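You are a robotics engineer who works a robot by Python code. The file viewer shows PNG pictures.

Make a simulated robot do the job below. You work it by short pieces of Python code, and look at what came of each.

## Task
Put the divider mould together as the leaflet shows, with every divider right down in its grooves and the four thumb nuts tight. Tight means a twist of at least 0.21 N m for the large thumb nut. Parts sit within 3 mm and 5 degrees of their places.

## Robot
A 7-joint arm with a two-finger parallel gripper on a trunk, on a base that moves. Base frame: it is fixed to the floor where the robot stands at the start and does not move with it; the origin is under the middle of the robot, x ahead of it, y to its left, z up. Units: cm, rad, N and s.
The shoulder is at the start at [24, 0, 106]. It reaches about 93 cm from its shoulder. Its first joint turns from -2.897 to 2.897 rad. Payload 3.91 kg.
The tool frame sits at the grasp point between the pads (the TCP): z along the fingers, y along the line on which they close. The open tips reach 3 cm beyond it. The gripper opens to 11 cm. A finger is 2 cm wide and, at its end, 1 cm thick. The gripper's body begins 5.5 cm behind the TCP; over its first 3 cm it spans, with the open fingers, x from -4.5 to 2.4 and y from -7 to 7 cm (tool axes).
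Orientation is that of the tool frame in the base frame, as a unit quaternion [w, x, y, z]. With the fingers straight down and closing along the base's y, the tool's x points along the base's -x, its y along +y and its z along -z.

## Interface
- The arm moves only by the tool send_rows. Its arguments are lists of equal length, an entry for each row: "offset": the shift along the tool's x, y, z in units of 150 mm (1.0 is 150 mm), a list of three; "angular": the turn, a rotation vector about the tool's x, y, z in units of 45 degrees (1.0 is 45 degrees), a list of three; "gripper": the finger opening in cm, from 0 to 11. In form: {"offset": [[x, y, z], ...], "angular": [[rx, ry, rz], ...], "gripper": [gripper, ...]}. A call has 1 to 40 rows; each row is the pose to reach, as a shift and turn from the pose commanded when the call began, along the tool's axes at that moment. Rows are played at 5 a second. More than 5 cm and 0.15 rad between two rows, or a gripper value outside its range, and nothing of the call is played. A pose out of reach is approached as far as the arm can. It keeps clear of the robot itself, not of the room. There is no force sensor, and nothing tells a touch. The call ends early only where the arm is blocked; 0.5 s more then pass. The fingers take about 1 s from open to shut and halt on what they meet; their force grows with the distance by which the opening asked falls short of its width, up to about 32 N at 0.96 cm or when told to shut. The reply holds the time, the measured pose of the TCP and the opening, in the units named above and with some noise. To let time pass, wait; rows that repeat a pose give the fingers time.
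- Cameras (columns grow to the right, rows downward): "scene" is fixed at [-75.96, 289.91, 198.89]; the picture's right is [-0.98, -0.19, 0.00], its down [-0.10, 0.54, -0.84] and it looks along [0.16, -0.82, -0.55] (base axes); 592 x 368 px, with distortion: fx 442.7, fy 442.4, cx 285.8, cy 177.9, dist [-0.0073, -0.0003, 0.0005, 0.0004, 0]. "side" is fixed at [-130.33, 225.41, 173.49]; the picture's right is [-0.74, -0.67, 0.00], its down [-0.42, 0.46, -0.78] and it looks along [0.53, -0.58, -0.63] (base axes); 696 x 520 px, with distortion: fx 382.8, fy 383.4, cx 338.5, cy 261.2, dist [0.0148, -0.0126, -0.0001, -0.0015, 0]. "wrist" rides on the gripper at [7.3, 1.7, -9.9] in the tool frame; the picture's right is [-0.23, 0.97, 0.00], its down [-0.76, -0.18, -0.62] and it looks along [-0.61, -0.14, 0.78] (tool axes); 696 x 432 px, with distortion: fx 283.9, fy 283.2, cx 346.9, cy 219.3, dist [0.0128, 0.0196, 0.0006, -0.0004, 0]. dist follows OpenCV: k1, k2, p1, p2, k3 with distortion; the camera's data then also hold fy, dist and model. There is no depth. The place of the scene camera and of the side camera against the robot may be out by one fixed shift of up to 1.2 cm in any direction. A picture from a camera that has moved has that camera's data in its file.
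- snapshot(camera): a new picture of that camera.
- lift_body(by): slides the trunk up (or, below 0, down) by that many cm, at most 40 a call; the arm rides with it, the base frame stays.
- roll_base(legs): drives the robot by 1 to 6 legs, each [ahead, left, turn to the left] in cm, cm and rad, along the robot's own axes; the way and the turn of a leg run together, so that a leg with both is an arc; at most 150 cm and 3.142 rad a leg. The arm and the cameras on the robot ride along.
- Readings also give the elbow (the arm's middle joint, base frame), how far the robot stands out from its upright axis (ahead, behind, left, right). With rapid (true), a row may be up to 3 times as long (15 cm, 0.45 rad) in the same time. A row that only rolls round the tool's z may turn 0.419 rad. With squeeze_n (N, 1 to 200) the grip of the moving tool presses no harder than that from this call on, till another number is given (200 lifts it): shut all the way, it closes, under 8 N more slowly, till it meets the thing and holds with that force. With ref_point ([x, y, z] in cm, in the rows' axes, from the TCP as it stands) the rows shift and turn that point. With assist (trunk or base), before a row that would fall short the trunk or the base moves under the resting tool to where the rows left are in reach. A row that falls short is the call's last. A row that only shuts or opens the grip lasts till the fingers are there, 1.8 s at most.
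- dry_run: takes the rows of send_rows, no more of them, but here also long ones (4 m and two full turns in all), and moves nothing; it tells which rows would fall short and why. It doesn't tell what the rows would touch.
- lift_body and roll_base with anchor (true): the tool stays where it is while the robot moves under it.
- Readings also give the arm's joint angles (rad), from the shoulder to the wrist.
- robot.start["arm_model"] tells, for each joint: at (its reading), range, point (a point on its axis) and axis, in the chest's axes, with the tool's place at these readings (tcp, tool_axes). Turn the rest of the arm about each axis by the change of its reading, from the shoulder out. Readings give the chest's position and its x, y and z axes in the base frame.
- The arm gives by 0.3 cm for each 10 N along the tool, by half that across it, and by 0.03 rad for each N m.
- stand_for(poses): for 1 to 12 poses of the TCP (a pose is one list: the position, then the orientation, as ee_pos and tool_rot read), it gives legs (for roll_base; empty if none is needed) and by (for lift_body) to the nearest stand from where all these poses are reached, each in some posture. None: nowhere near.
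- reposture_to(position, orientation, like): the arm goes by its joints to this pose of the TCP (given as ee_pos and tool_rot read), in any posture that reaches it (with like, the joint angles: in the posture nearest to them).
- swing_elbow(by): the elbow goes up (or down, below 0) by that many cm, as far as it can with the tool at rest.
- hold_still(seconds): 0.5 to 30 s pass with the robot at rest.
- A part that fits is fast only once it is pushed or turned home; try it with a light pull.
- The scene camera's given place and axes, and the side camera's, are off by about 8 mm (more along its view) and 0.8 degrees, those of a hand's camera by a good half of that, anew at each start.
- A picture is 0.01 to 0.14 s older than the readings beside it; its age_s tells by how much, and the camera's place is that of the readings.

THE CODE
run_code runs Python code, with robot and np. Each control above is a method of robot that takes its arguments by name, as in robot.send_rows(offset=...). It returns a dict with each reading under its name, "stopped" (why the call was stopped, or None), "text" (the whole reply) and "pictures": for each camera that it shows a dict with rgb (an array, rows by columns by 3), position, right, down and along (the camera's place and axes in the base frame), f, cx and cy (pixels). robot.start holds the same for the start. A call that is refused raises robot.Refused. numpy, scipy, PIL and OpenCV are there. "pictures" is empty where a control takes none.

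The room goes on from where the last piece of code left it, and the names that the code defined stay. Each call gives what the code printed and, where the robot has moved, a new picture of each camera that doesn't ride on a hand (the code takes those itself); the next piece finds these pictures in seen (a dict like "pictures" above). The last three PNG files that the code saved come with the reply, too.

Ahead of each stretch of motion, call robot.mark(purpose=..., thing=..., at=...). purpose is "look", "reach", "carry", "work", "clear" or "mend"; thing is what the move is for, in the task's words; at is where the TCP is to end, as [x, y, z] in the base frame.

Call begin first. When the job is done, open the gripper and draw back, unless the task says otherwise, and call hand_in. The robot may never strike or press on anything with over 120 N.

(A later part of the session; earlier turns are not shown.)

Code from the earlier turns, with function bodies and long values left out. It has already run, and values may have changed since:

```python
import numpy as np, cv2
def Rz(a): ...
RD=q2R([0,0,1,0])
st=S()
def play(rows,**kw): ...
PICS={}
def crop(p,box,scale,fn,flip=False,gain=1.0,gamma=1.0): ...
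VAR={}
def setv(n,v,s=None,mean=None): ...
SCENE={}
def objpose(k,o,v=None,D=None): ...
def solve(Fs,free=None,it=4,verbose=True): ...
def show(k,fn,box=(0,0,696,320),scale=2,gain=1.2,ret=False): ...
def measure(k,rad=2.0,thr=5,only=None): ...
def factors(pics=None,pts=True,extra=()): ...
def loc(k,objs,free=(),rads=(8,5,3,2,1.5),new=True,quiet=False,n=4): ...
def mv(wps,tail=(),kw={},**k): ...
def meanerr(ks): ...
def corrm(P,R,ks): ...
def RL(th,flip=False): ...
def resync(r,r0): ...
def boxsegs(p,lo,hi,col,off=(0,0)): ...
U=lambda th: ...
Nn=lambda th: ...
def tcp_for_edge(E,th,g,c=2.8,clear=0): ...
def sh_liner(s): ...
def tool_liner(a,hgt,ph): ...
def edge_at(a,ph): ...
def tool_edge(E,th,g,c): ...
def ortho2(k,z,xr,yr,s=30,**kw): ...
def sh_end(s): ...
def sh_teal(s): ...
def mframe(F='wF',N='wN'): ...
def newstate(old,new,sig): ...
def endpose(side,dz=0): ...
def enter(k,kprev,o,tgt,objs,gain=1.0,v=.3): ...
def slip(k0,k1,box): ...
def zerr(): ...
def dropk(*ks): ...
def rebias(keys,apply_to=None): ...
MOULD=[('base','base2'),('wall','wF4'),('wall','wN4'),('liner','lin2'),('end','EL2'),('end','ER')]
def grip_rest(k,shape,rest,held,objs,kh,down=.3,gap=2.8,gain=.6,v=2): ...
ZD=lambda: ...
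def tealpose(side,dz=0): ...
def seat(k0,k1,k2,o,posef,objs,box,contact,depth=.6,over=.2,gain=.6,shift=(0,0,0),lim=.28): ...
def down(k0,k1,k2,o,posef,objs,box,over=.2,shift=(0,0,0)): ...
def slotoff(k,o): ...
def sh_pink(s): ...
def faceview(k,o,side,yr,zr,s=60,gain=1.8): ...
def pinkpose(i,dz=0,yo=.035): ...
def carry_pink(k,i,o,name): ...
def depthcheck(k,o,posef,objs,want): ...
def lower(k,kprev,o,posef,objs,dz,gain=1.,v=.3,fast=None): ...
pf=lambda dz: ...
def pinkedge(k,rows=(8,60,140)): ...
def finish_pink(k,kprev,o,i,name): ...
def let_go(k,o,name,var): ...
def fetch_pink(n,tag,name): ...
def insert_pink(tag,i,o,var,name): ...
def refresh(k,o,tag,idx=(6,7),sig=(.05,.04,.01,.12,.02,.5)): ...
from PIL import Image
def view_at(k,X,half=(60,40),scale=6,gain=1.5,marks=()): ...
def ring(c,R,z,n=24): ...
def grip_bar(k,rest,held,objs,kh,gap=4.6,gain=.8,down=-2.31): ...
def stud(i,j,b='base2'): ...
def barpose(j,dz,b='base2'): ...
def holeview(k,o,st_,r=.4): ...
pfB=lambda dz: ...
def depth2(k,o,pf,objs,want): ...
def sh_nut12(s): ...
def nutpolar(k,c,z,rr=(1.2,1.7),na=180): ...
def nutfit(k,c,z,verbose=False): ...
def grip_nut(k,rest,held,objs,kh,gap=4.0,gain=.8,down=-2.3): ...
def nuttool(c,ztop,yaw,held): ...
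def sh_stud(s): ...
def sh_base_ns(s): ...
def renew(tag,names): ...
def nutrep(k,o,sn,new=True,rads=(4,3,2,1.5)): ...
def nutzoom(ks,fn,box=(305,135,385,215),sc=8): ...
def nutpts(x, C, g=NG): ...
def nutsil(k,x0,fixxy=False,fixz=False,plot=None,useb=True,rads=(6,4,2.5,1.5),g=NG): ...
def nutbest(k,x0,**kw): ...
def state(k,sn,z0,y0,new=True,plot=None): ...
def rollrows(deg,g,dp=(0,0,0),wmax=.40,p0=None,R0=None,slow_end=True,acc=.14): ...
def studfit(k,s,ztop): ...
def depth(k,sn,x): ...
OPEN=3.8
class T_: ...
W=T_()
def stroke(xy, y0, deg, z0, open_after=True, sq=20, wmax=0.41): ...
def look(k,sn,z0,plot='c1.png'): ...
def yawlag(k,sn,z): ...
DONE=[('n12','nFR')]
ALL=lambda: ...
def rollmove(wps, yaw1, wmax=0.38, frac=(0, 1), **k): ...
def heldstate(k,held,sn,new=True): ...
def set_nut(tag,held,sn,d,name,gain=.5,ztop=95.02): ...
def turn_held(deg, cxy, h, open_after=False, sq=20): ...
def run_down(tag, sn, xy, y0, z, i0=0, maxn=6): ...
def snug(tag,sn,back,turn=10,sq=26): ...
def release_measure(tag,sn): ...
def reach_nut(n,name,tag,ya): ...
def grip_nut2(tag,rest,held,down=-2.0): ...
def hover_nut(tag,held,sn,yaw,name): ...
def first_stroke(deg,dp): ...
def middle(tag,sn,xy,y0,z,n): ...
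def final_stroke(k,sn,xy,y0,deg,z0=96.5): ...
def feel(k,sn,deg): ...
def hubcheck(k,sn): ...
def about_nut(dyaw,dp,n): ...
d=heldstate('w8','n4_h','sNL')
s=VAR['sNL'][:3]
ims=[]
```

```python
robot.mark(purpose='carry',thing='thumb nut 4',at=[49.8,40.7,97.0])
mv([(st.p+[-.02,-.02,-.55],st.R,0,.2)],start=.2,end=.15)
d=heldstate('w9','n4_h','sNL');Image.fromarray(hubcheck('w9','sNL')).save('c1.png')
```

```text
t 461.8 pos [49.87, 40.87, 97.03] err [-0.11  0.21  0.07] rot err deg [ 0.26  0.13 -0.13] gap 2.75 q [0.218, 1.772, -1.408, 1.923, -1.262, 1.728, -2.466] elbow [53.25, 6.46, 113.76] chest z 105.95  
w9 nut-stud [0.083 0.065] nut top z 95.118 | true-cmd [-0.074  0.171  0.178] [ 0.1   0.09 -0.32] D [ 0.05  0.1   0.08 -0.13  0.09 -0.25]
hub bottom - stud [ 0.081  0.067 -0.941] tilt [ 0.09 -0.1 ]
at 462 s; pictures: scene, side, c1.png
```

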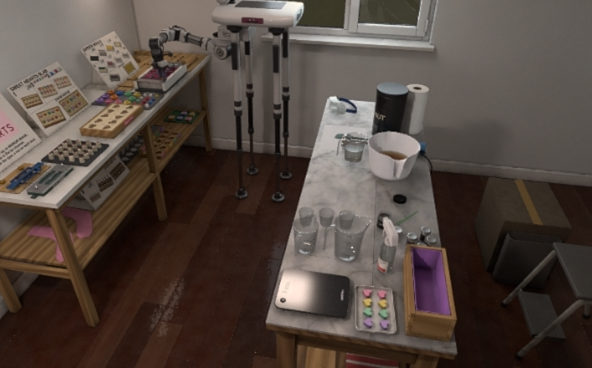

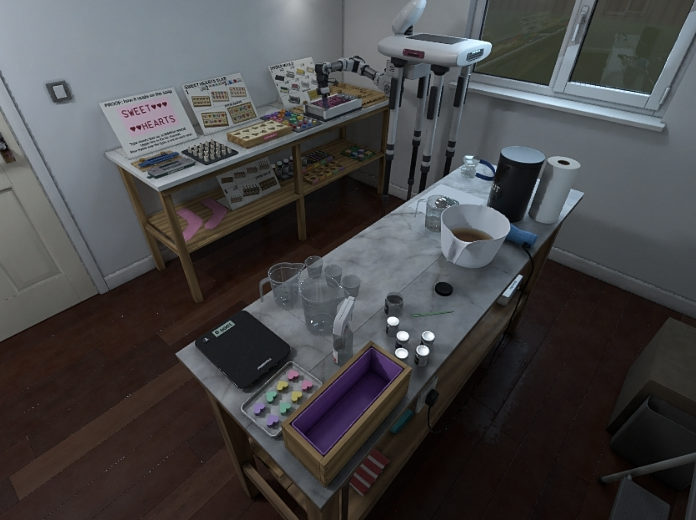

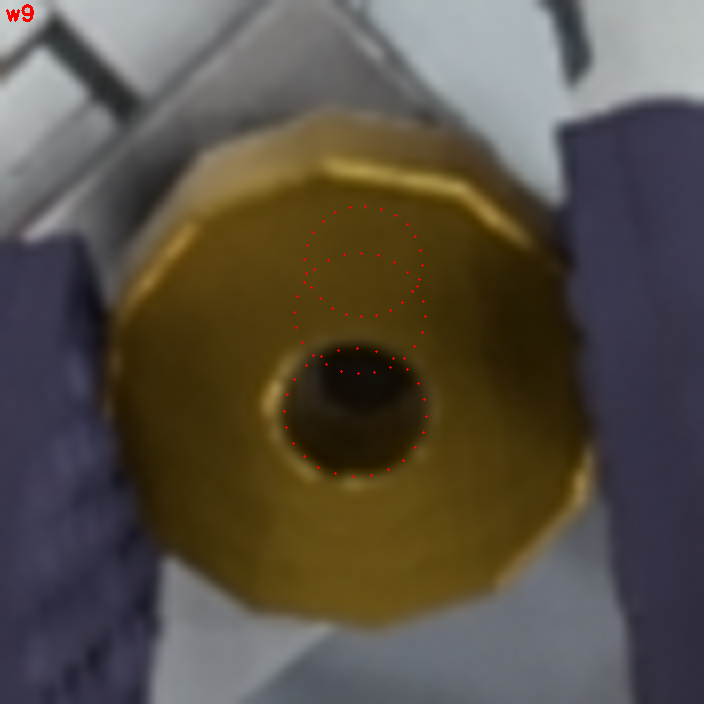

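```python
robot.mark(purpose='work',thing='thumb nut 4',at=[49.8,40.7,96.5])
VAR['sNL'][:2]=[49.85,40.74]
play([(st.p,st.R,OPEN)])
mv([([49.89,40.62,96.85],Rz(82)@RD,OPEN)],v=1,w=.1,start=.4,end=.3);W.yaw=82;W.turn=0
Pt,Rt,x,z=look('x1','sNL',95.03);print(st.last['text'].split('\n')[6])
```

```text
t 462.5 pos [49.96, 40.79, 96.83] err [-0.02  0.13 -0.13] rot err deg [ 0.26  0.13 -0.13] gap 3.81 q [0.222, 1.768, -1.41, 1.927, -1.262, 1.726, -2.466] elbow [53.36, 6.7, 113.56] chest z 105.94  
t 463.9 pos [49.96, 40.75, 96.64] err [ 0.07  0.13 -0.21] rot err deg [ 0.23 -0.26  0.13] gap 3.81 q [0.264, 1.719, -1.361, 2.0, -1.351, 1.693, -2.808] elbow [53.64, 5.02, 112.16] chest z 105.94  
x1 tool-stud [ 0.08 -0.1 ] z 97.027 yaw 81.74 | true-cmd [0.04 0.02 0.18] [ 0.41  0.01 -0.26] D [ 0.07 -0.11  0.19  0.16  0.19 -0.36]
    nut top 95.004 flat-vs-pad 14.0 sd 0.33 60 | free [-0.    0.08] 94.89 0.29
x1    stud seen at [-0.048  0.032] 0.12 18 -> nut top 95.006 0.42
joints allow a turn about the tool's z of: [5.934, -0.175]
at 464 s; pictures: scene, side, c1.png
```

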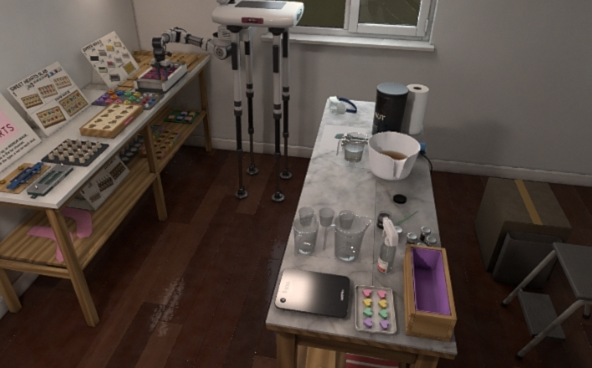

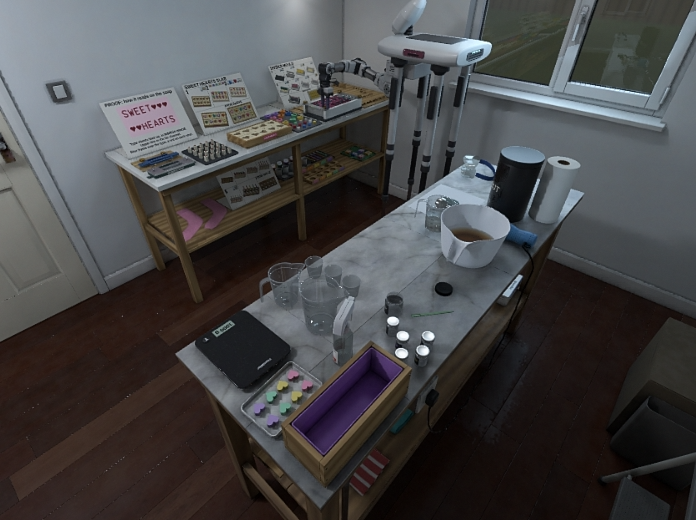

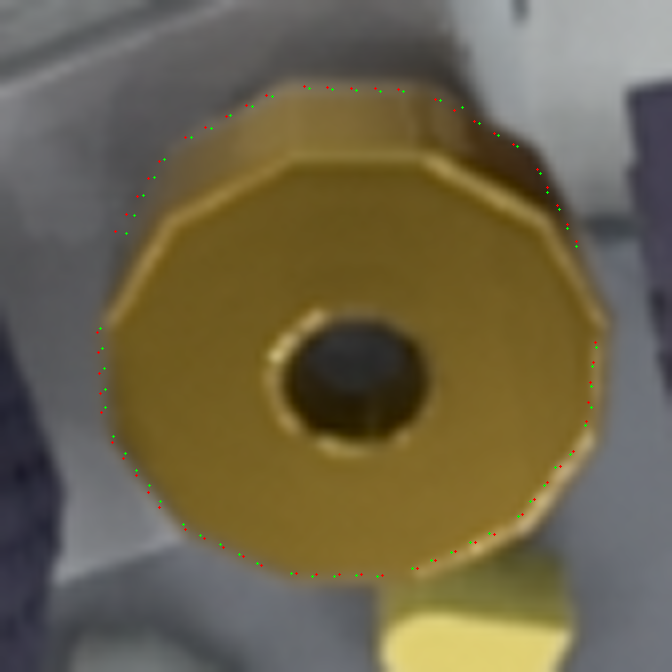

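```python
VAR['sNL'][:2]=[49.81,40.73]
play([(st.p,st.R,0)],squeeze_n=20)
r=first_stroke(328,[-.07,.03,-.05]);Pt,Rt,x,z=look('x2','sNL',94.9);print(r['text'].split('\n')[6],z)
if not r['stopped'] and z<94.96:
    z=middle('xs','sNL',[49.83,40.64],83,z,3)
show(list(PICS)[-1],'c2.png')
```

```text
t 464.9 pos [49.79, 40.64, 96.77] err [-0.1   0.02 -0.08] rot err deg [ 0.16 -0.01  0.13] gap 2.91 q [0.264, 1.719, -1.361, 2.0, -1.347, 1.693, -2.806] elbow [53.58, 4.95, 112.01] chest z 105.95  
t 468.8 pos [49.91, 40.72, 96.78] err [0.09 0.07 0.09] rot err deg [ 0.25 -0.03 -0.17] gap 3.82 q [0.293, 1.943, -1.497, 1.997, -1.203, 1.48, 2.855] elbow [51.52, 4.83, 119.18] chest z 105.89  
x2 tool-stud [ 0.086 -0.002] z 96.903 yaw 113.82 | true-cmd [0.08 0.08 0.22] [ 0.35  0.02 -0.18] D [-0.06  0.1   0.13  0.18 -0.03  0.02]
    nut top 94.994 flat-vs-pad -9.2 sd 0.57 60 | free [-0.04 -0.03] 95.06 0.46
x2    stud seen at [-0.029  0.027] 0.07 19 -> nut top 94.957 0.48
joints allow a turn about the tool's z of: [0.175, -5.934] 94.95685887344665
t 477.4 pos [49.77, 40.96, 96.65] err [-0.06  0.32 -0.  ] rot err deg [-0.06 -0.1   0.16] gap 3.86 q [0.288, 1.927, -1.491, 1.998, -1.216, 1.497, 2.882] elbow [51.6, 4.84, 118.85] chest z 105.88  
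xs0 tool-stud [-0.07   0.038] z 96.809 yaw 113.04 | true-cmd [-0.09  0.13  0.16] [-0.01 -0.16  0.04] D [-0.14  0.    0.12  0.1  -0.04 -0.05]
    nut top 94.834 flat-vs-pad -14.2 sd 0.55 60 | free [-0.04  0.02] 94.79 0.46
xs0    stud seen at [-0.046  0.006] 0.1 25 -> nut top 94.828 0.49
== turned 658 top 94.828
t 485.7 pos [50.11, 40.79, 96.71] err [0.28 0.15 0.09] rot err deg [ 0.19 -0.13 -0.16] gap 3.83 q [0.295, 1.958, -1.511, 1.997, -1.194, 1.463, 2.868] elbow [50.99, 4.58, 119.65] chest z 105.91  
xs1 tool-stud [ 0.097 -0.031] z 96.9 yaw 112.74 | true-cmd [0.08 0.06 0.28] [ 0.33  0.05 -0.26] D [-0.02  0.03  0.1   0.13 -0.05 -0.05]
    nut top 94.741 flat-vs-pad -8.5 sd 0.56 60 | free [-0.06 -0.02] 94.77 0.5
xs1    stud seen at [-0.039  0.007] 0.03 36 -> nut top 94.724 0.51
== turned 988 top 94.724
t 494.2 pos [49.79, 40.84, 96.55] err [-0.04  0.2   0.02] rot err deg [ 0.1  -0.06  0.  ] gap 3.83 q [0.293, 1.946, -1.508, 2.004, -1.206, 1.471, 2.875] elbow [51.19, 4.68, 119.61] chest z 105.95  
xs2 tool-stud [-0.043 -0.056] z 96.663 yaw 112.83 | true-cmd [-0.06  0.03  0.13] [ 0.14 -0.19 -0.17] D [-0.09 -0.07  0.06  0.1  -0.08  0.01]
    nut top 94.616 flat-vs-pad 7.9 sd 0.43 60 | free [-0.04 -0.  ] 94.62 0.44
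xs2    stud seen at [-0.041 -0.004] 0.06 36 -> nut top 94.625 0.46
== turned 1318 top 94.625
at 494 s; pictures: scene, side, c1.png, c2.png
```

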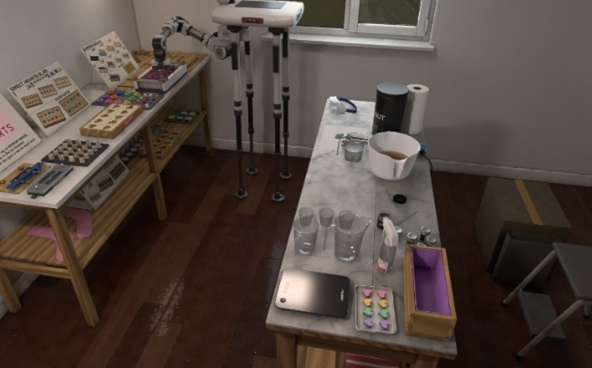

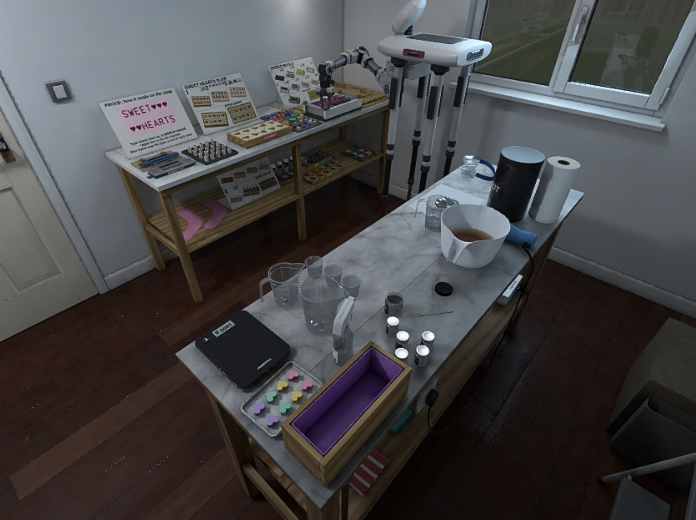

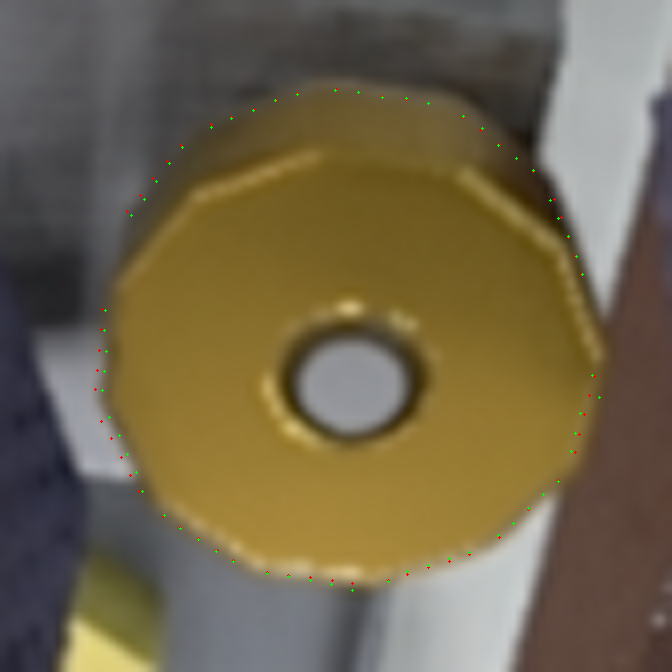

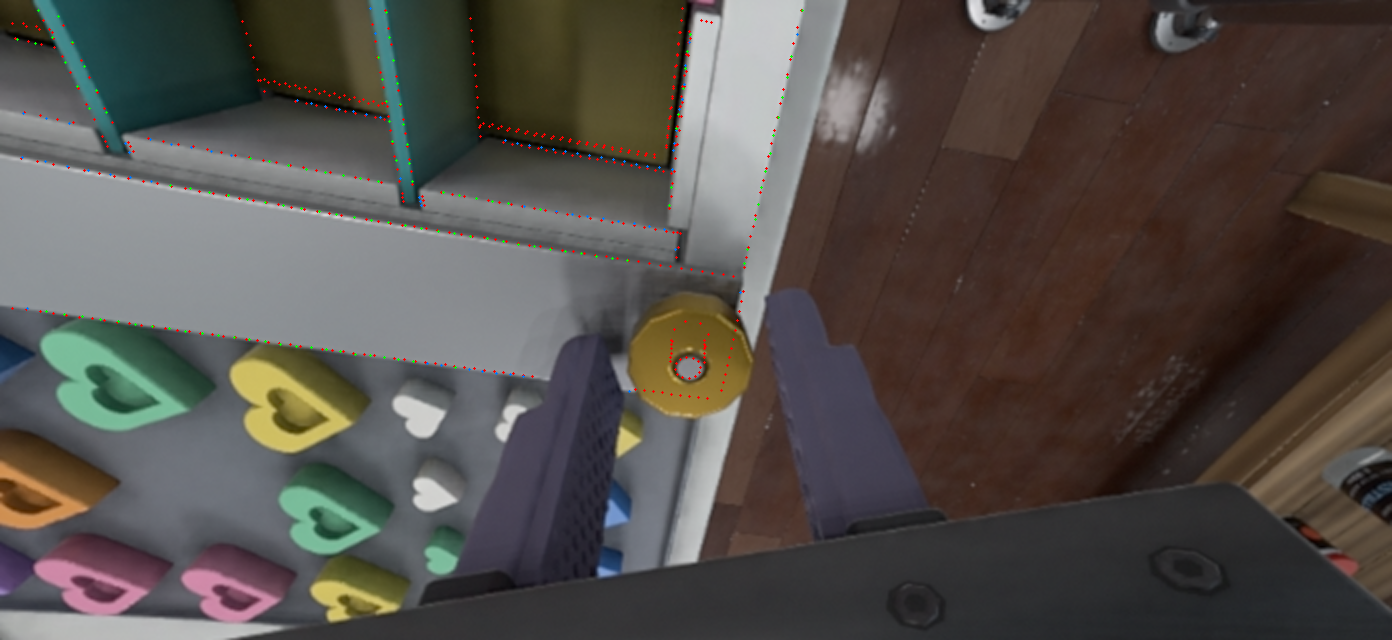

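```python
VAR['sNL'][:2]=[49.79,40.71]
lag,z=final_stroke('x3','sNL',[49.80,40.64],83,308)
if lag<.6:lag,z=feel('x4','sNL',12)
if lag<.6:lag,z=feel('x5','sNL',12)
if lag>.6:release_measure('x6','sNL')
nutzoom([k for k in('x3','x4','x5','x6r') if k in PICS],'c2.png',sc=5)
```

```text
t 502.0 pos [49.73, 40.77, 96.34] err [-0.07  0.13 -0.05] rot err deg [ 0.26  0.02 -0.03] gap 2.89 q [0.29, 1.897, -1.478, 2.004, -1.237, 1.515, 2.51] elbow [51.91, 4.24, 117.92] chest z 105.84  
x3 tool-stud [-0.061  0.089] z 96.299 yaw 135.05 | true-cmd [-0.07  0.16 -0.09] [ 0.29 -0.15  0.05] D [ 0.1   0.09 -0.04  0.17 -0.25  0.29]
    nut top 94.671 flat-vs-pad -7.5 sd 0.39 46 | free [ 0.   -0.01] 94.68 0.37
x3    stud seen at [0.012 0.007] 0.07 36 -> nut top 94.674 0.45
== turned 1626 top 94.674 lag 0.05 gap 2.89
t 502.9 pos [49.76, 40.74, 96.33] err [-0.04  0.1  -0.06] rot err deg [-0.16 -0.05 -0.23] gap 2.77 q [0.291, 1.925, -1.496, 2.002, -1.218, 1.489, 2.71] elbow [51.67, 4.49, 118.54] chest z 105.84  
x4 tool-stud [-0.024  0.061] z 96.298 yaw 123.15 | true-cmd [-0.03  0.13 -0.1 ] [ 0.3  -0.5   0.15] D [-0.04  0.13 -0.17  0.3  -0.38  0.43]
    nut top 94.642 flat-vs-pad 4.1 sd 0.39 38 | free [-0.    0.01] 94.62 0.44
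x4    stud seen at [0.007 0.01 ] 0.1 36 -> nut top 94.628 0.42
== turned 1638 top 94.628 lag 0.15 gap 2.77
t 503.8 pos [49.82, 40.79, 96.37] err [ 0.02  0.15 -0.02] rot err deg [-0.   -0.    0.76] gap 2.83 q [0.288, 1.943, -1.508, 1.998, -1.204, 1.475, 2.896] elbow [51.23, 4.88, 118.96] chest z 105.83  
x5 tool-stud [-0.054  0.098] z 96.462 yaw 112.31 | true-cmd [-0.06  0.17  0.07] [ 0.12 -0.18  1.31] D [-0.03 -0.04 -0.    0.09 -0.29  0.62]
    nut top 94.619 flat-vs-pad 14.0 sd 0.43 43 | free [0.02 0.06] 94.51 0.42
x5    stud seen at [-0.004  0.029] 0.11 36 -> nut top 94.567 0.43
== turned 1650 top 94.567 lag 1.31 gap 2.83
x6 tool-stud [-0.054  0.093] z 96.467 yaw 112.31 | true-cmd [-0.06  0.16  0.07] [ 0.18 -0.18  1.31] D [-0.03 -0.04  0.    0.16 -0.29  0.62]
    nut top 94.618 flat-vs-pad 14.2 sd 0.42 43 | free [0.01 0.07] 94.5 0.41
x6    stud seen at [-0.004  0.029] 0.11 36 -> nut top 94.563 0.44
t 504.7 pos [49.89, 40.97, 96.5] err [0.09 0.33 0.11] rot err deg [ 0.06  0.09 -0.22] gap 3.81 q [0.288, 1.944, -1.508, 1.995, -1.203, 1.473, 2.911] elbow [51.42, 4.65, 119.16] chest z 105.83  
x6r tool-stud [0.057 0.124] z 96.579 yaw 110.55 | true-cmd [0.05 0.19 0.19] [ 0.11  0.01 -0.45] D [-0.04 -0.09  0.06  0.09  0.04 -0.06]
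    nut top 94.571 flat-vs-pad -13.7 sd 0.49 57 | free [-0.01  0.12] 94.35 0.48
x6r    stud seen at [-0.012  0.011] 0.07 36 -> nut top 94.556 0.48
gap 2.83 spring-back 1.77 deg, of it in the joint 0.86 -> twist 1.03 (at least 0.53 ) nut yaw 21.5 21.9
at 505 s; pictures: scene, side, c1.png, c2.png
```

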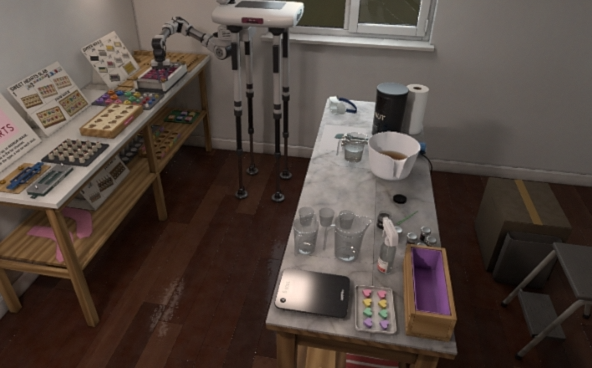

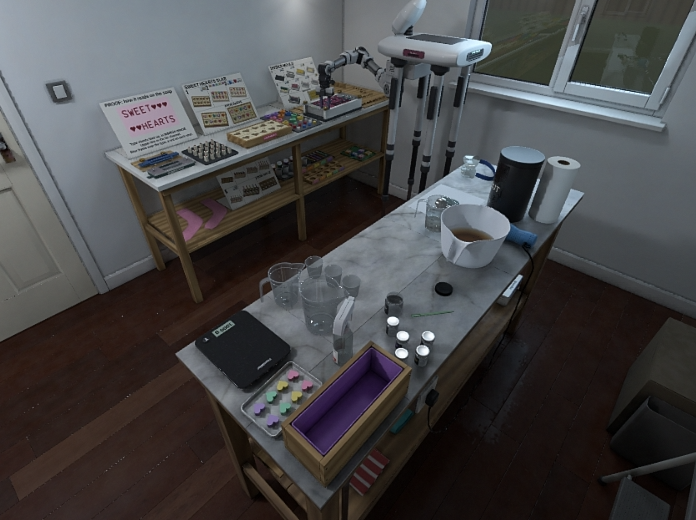

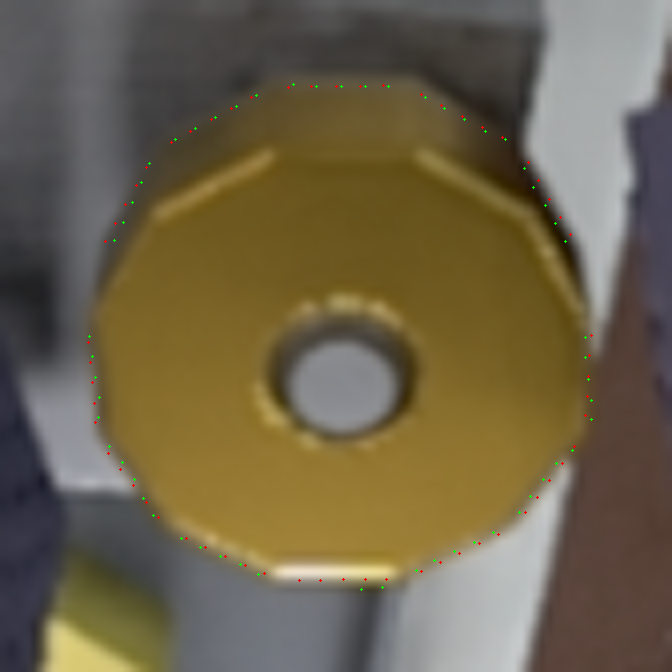

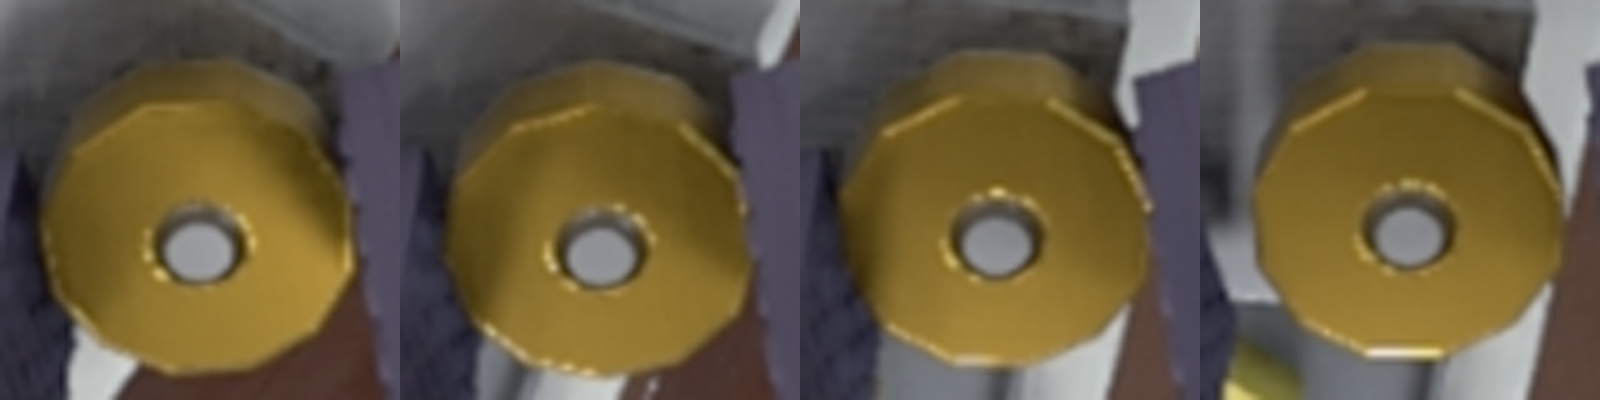

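```python
setv('nNL',[49.79,40.71,94.52,22,0,0],[.03,.03,.03,2,.01,.01]);DONE.append(('n12','nNL'))
robot.mark(purpose='clear',thing='divider mould',at=[65,24,113])
wps=[([st.p[0],st.p[1],101.5],4.5,2.5),([65,24,113],6,3.8)]
rows=rollmove(wps,-167,wmax=.145,frac=(.1,1),blend=2,start=.6);print(len(rows));play(rows);W.yaw=-167
loc('y1',ALL(),rads=(4,3,2,1.5))
crop(PICS['y1'],(0,0,696,330),2,'c1.png',gain=1.2);show('y1','c2.png')
ortho2('y1',92.55,(46,73),(1,46),30).save('c3.png')
```

```text
15
t 508.1 pos [65.08, 23.94, 112.89] err [ 0.08 -0.06 -0.11] rot err deg [ 0.23  0.03 -0.26] gap 5.93 q [0.581, 1.913, -1.178, 1.576, -1.199, 1.936, 0.911] elbow [48.25, -4.52, 119.35] chest z 106.07  
y1 true-cmd [ 0.049 -0.11   0.077] [ 0.37  0.05 -0.28] | D [ 0.03 -0.07  0.03  0.21  0.05 -0.01] sd [0.01 0.01 0.   0.03 0.03 0.01]
at 508 s; pictures: scene, side, c1.png, c2.png, c3.png
```

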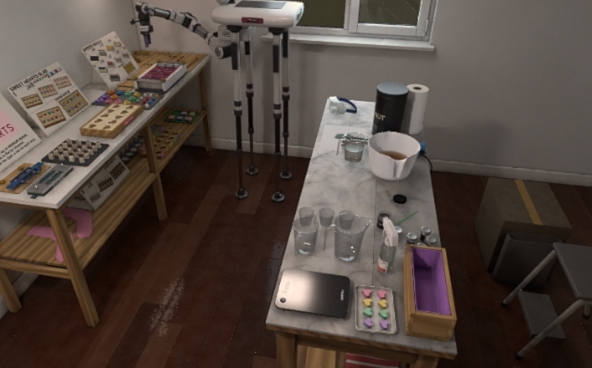

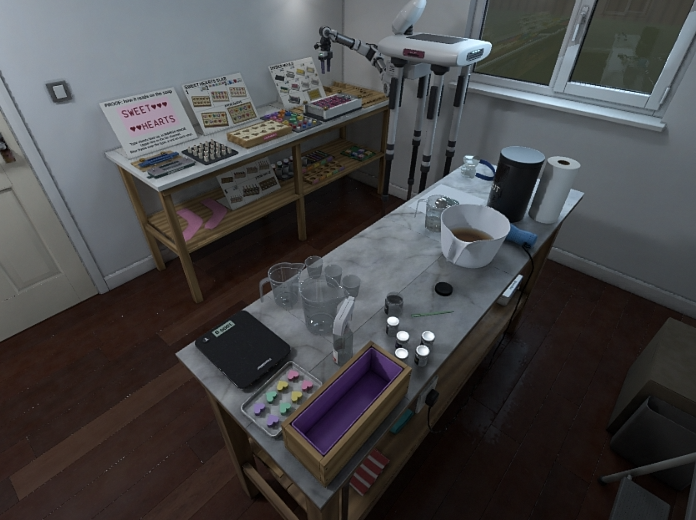

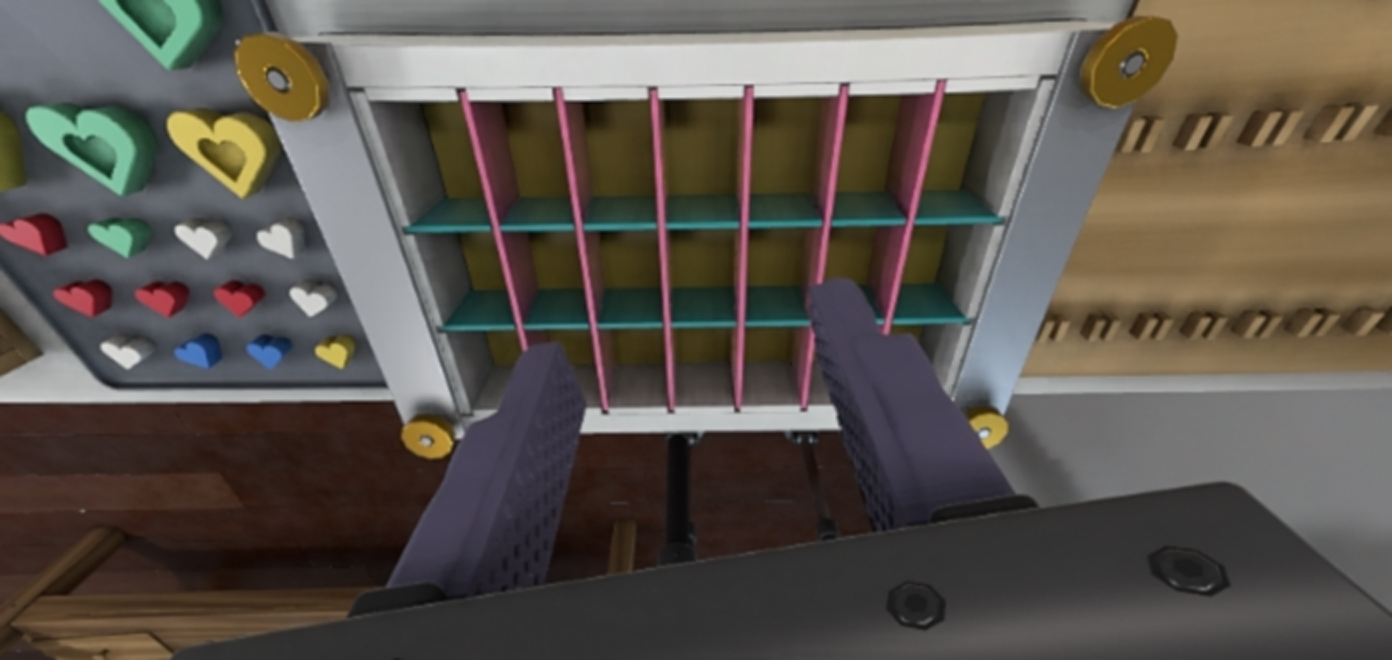

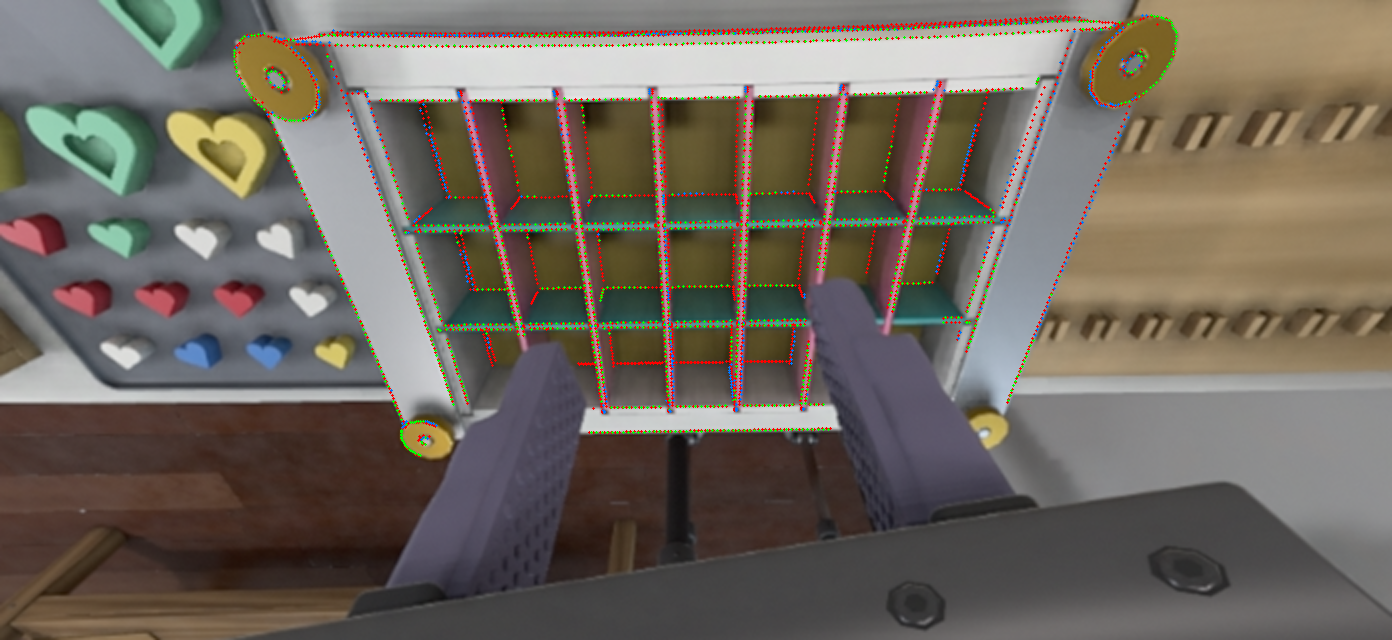

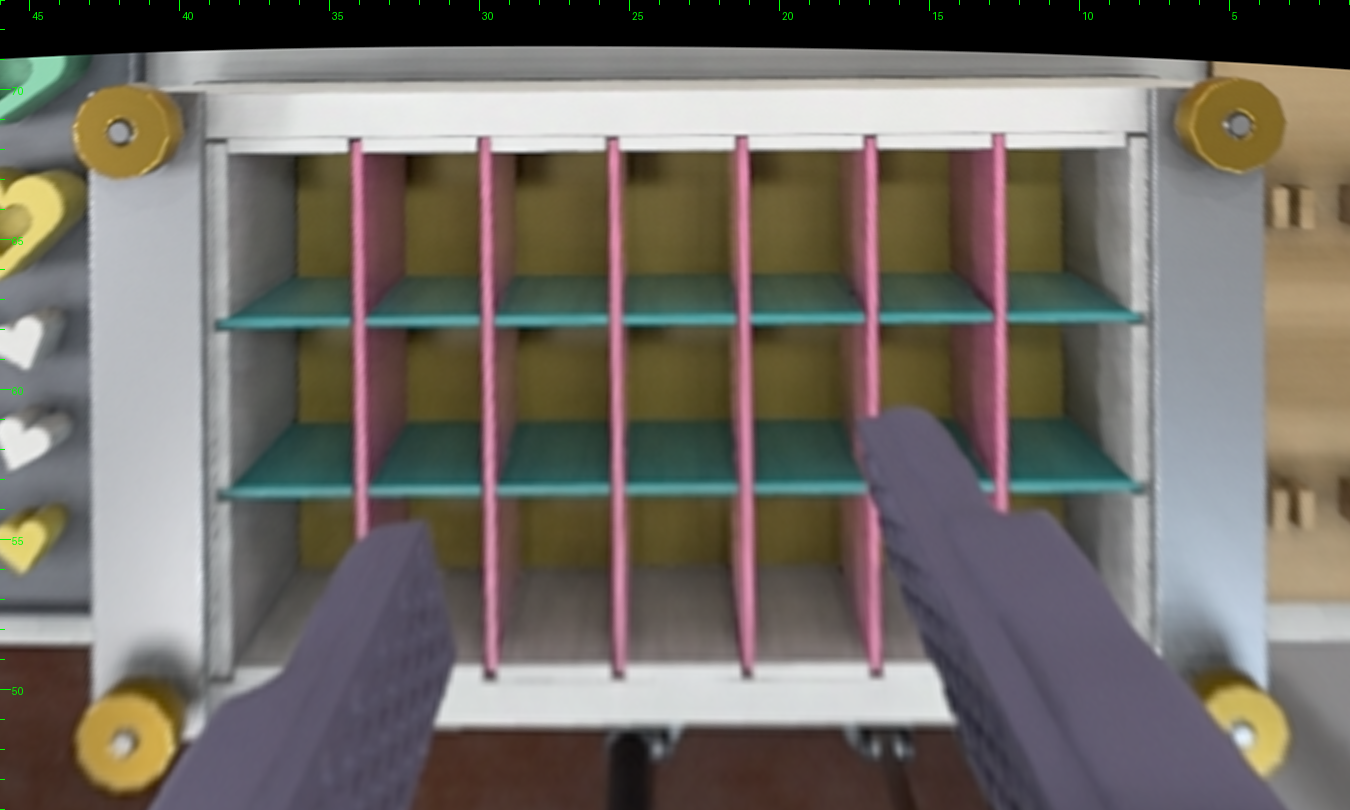

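```python
SCENE['y1']=ALL()
for n,y0 in(('nFR',4.5),('nFL',18.9),('nNL',21.9),('nNR',0.5)):
    try:
        x,sd,m=nutbest('y1',[*VAR[n][:2],94.55,y0],fixz=True,useb=False);print(n,'then',y0,'now',round(x[3]%30,1),x[:2].round(2),round(sd,2),m)
    except Exception as e:print(n,e)
old=list(MOULD)
fr=renew('z',{'base2':[.2,.2,.01,.3,.001,.001],'wF4':[.2,.2,.3,.3,.001,.001],'wN4':[.2,.2,.3,.3,.001,.001],'ER':[.1,.25,.3,.6,.3,1],'EL2':[.1,.25,.3,.6,.3,1],'B2':[.1,.15,.3,.5,.3,.05],'B1':[.1,.15,.3,.5,.3,.05],
  'TN':[.1,.15,.3,.2,.5,1],'TF':[.1,.15,.3,.2,.5,1],**{f'P{i}':[.1,.15,.3,.4,.8,1] for i in range(6)}})
ks=['y1','x6r','w3','w5','w8','v3','v8r','s4','s6','u7r','t6']
for k in ks:SCENE[k]=MOULD+[o for o in SCENE[k] if o[0] in('n12',)]
for rad in(3,2,1.5):
    for k in ks:measure(k,rad)
    SD=solve(factors(ks),free=lambda n:n in fr or n in['D_'+k for k in ks],it=3,verbose=False)
for n in fr:
    if n in SD:print(n,VAR[n].round(2),'sd z',SD[n][2].round(3))
a=view_at('t6',[69.05,5.97,93.7],(50,34),7,1.5);b=view_at('u0',[69.05,5.97,93.7],(50,34),7,1.5)
Image.fromarray(np.hstack([a,b])).save('c1.png')
```

```text
nFR then 4.5 now 4.1 [69.04  5.99] 0.17 30
nFL then 18.9 now 24.2 [68.84 40.83] 0.52 35
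nNL then 21.9 now 26.9 [49.61 41.02] 0.15 17
code119:35: RuntimeWarning: invalid value encountered in scalar divide
  pl=kw.pop('plot',None);out=[nutsil(k,[*x0[:3],x0[3]+d],**kw) for d in(-10,0,10)];b=min(out,key=lambda o:o[1]/np.sqrt(o[2]))
nNR then 0.5 now 20.5 [50.07  5.88] 0.0 0
base2#z [59.43 23.27 86.91  0.42  0.   -0.  ] sd z 0.009
wF4#z [68.99 23.44 92.6   0.4  -0.   -0.02] sd z 0.007
wN4#z [ 49.86  23.19  92.61 180.44  -0.    -0.06] sd z 0.012
EL2#z [59.31 38.88 92.64 90.59  0.22  0.12] sd z 0.012
ER#z [ 59.57   7.65  92.62 -89.41  -0.04  -0.35] sd z 0.013
TN#z [56.67 23.16 92.53  0.46 -0.04 -0.66] sd z 0.008
TF#z [62.33 23.38 92.53  0.45 -0.03 -0.57] sd z 0.007
P3#z [59.54 25.39 92.51 90.58  0.41  0.34] sd z 0.009
P2#z [59.5  21.08 92.53 90.46  0.2   0.15] sd z 0.013
P4#z [59.49 29.67 92.5  90.77  0.09 -0.49] sd z 0.013
P5#z [59.33 33.96 92.52 90.83 -0.02  0.02] sd z 0.027
P1#z [59.48 16.84 92.54 90.39  0.17 -0.18] sd z 0.012
P0#z [59.61 12.57 92.54 90.32  0.1  -0.23] sd z 0.013
B1#z [ 59.31  40.81  93.04 -89.7    0.56   0.02] sd z 0.017
B2#z [ 59.49   5.97  93.05 -89.48  -0.06  -0.02] sd z 0.015
at 508 s; pictures: c1.png
```

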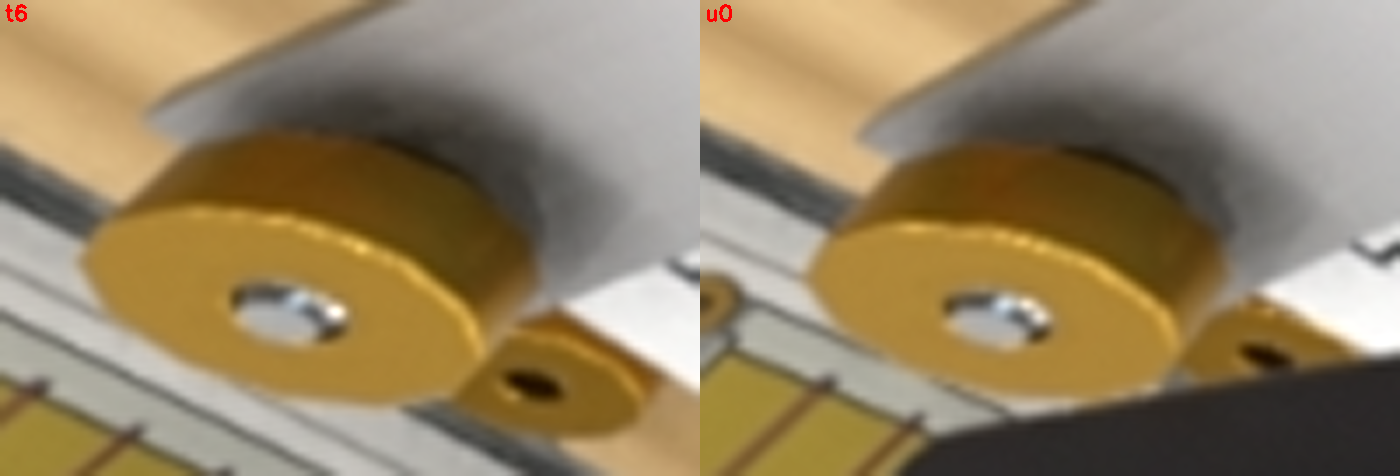

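```python
rows=[]
for n,k in(('nFR','s6'),('nFL','v8r'),('nNL','x6r'),('nNR','u7r')):
    c=VAR[n];ims=[np.array(ortho2(q,94.5,(c[0]-2,c[0]+2),(c[1]-2,c[1]+2),85))[:338,:338] for q in(k,'y1')];rows.append(np.vstack(ims))
Image.fromarray(np.hstack(rows)).save('c1.png')
```

```text
at 508 s; pictures: c1.png
```

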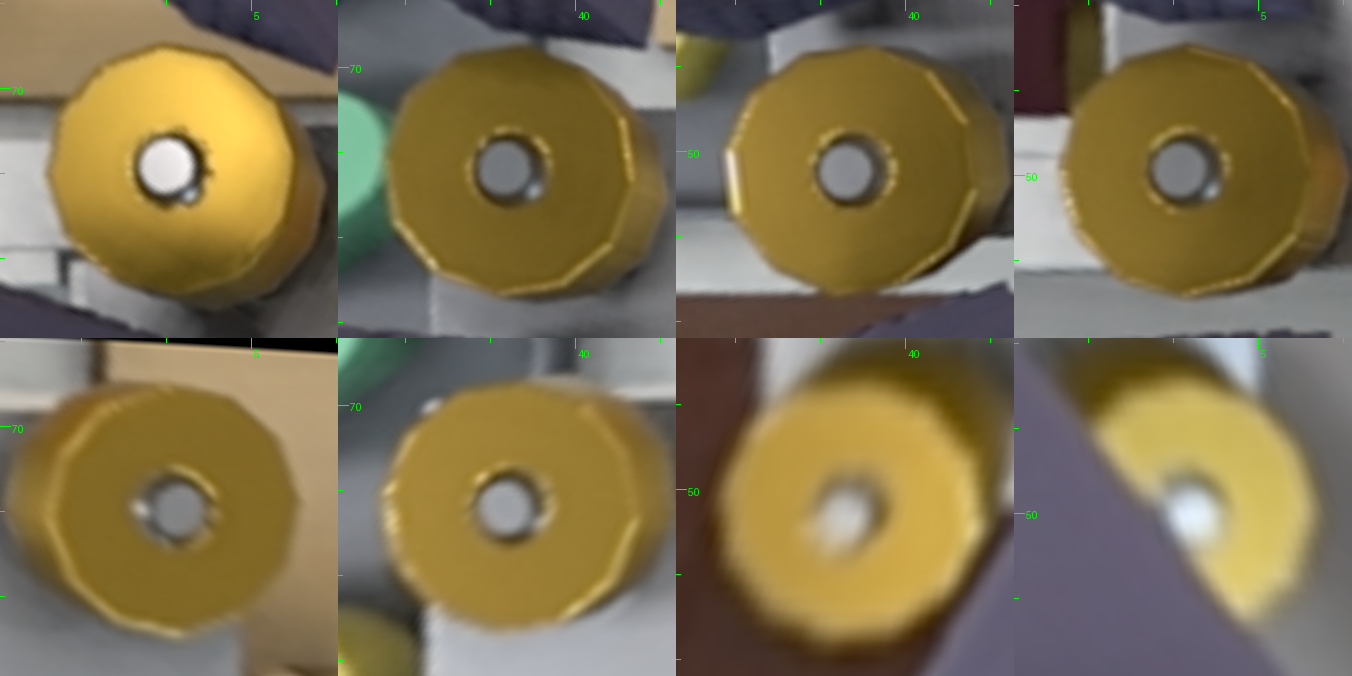

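Request:
hand_in()

```text
Handed in.
```

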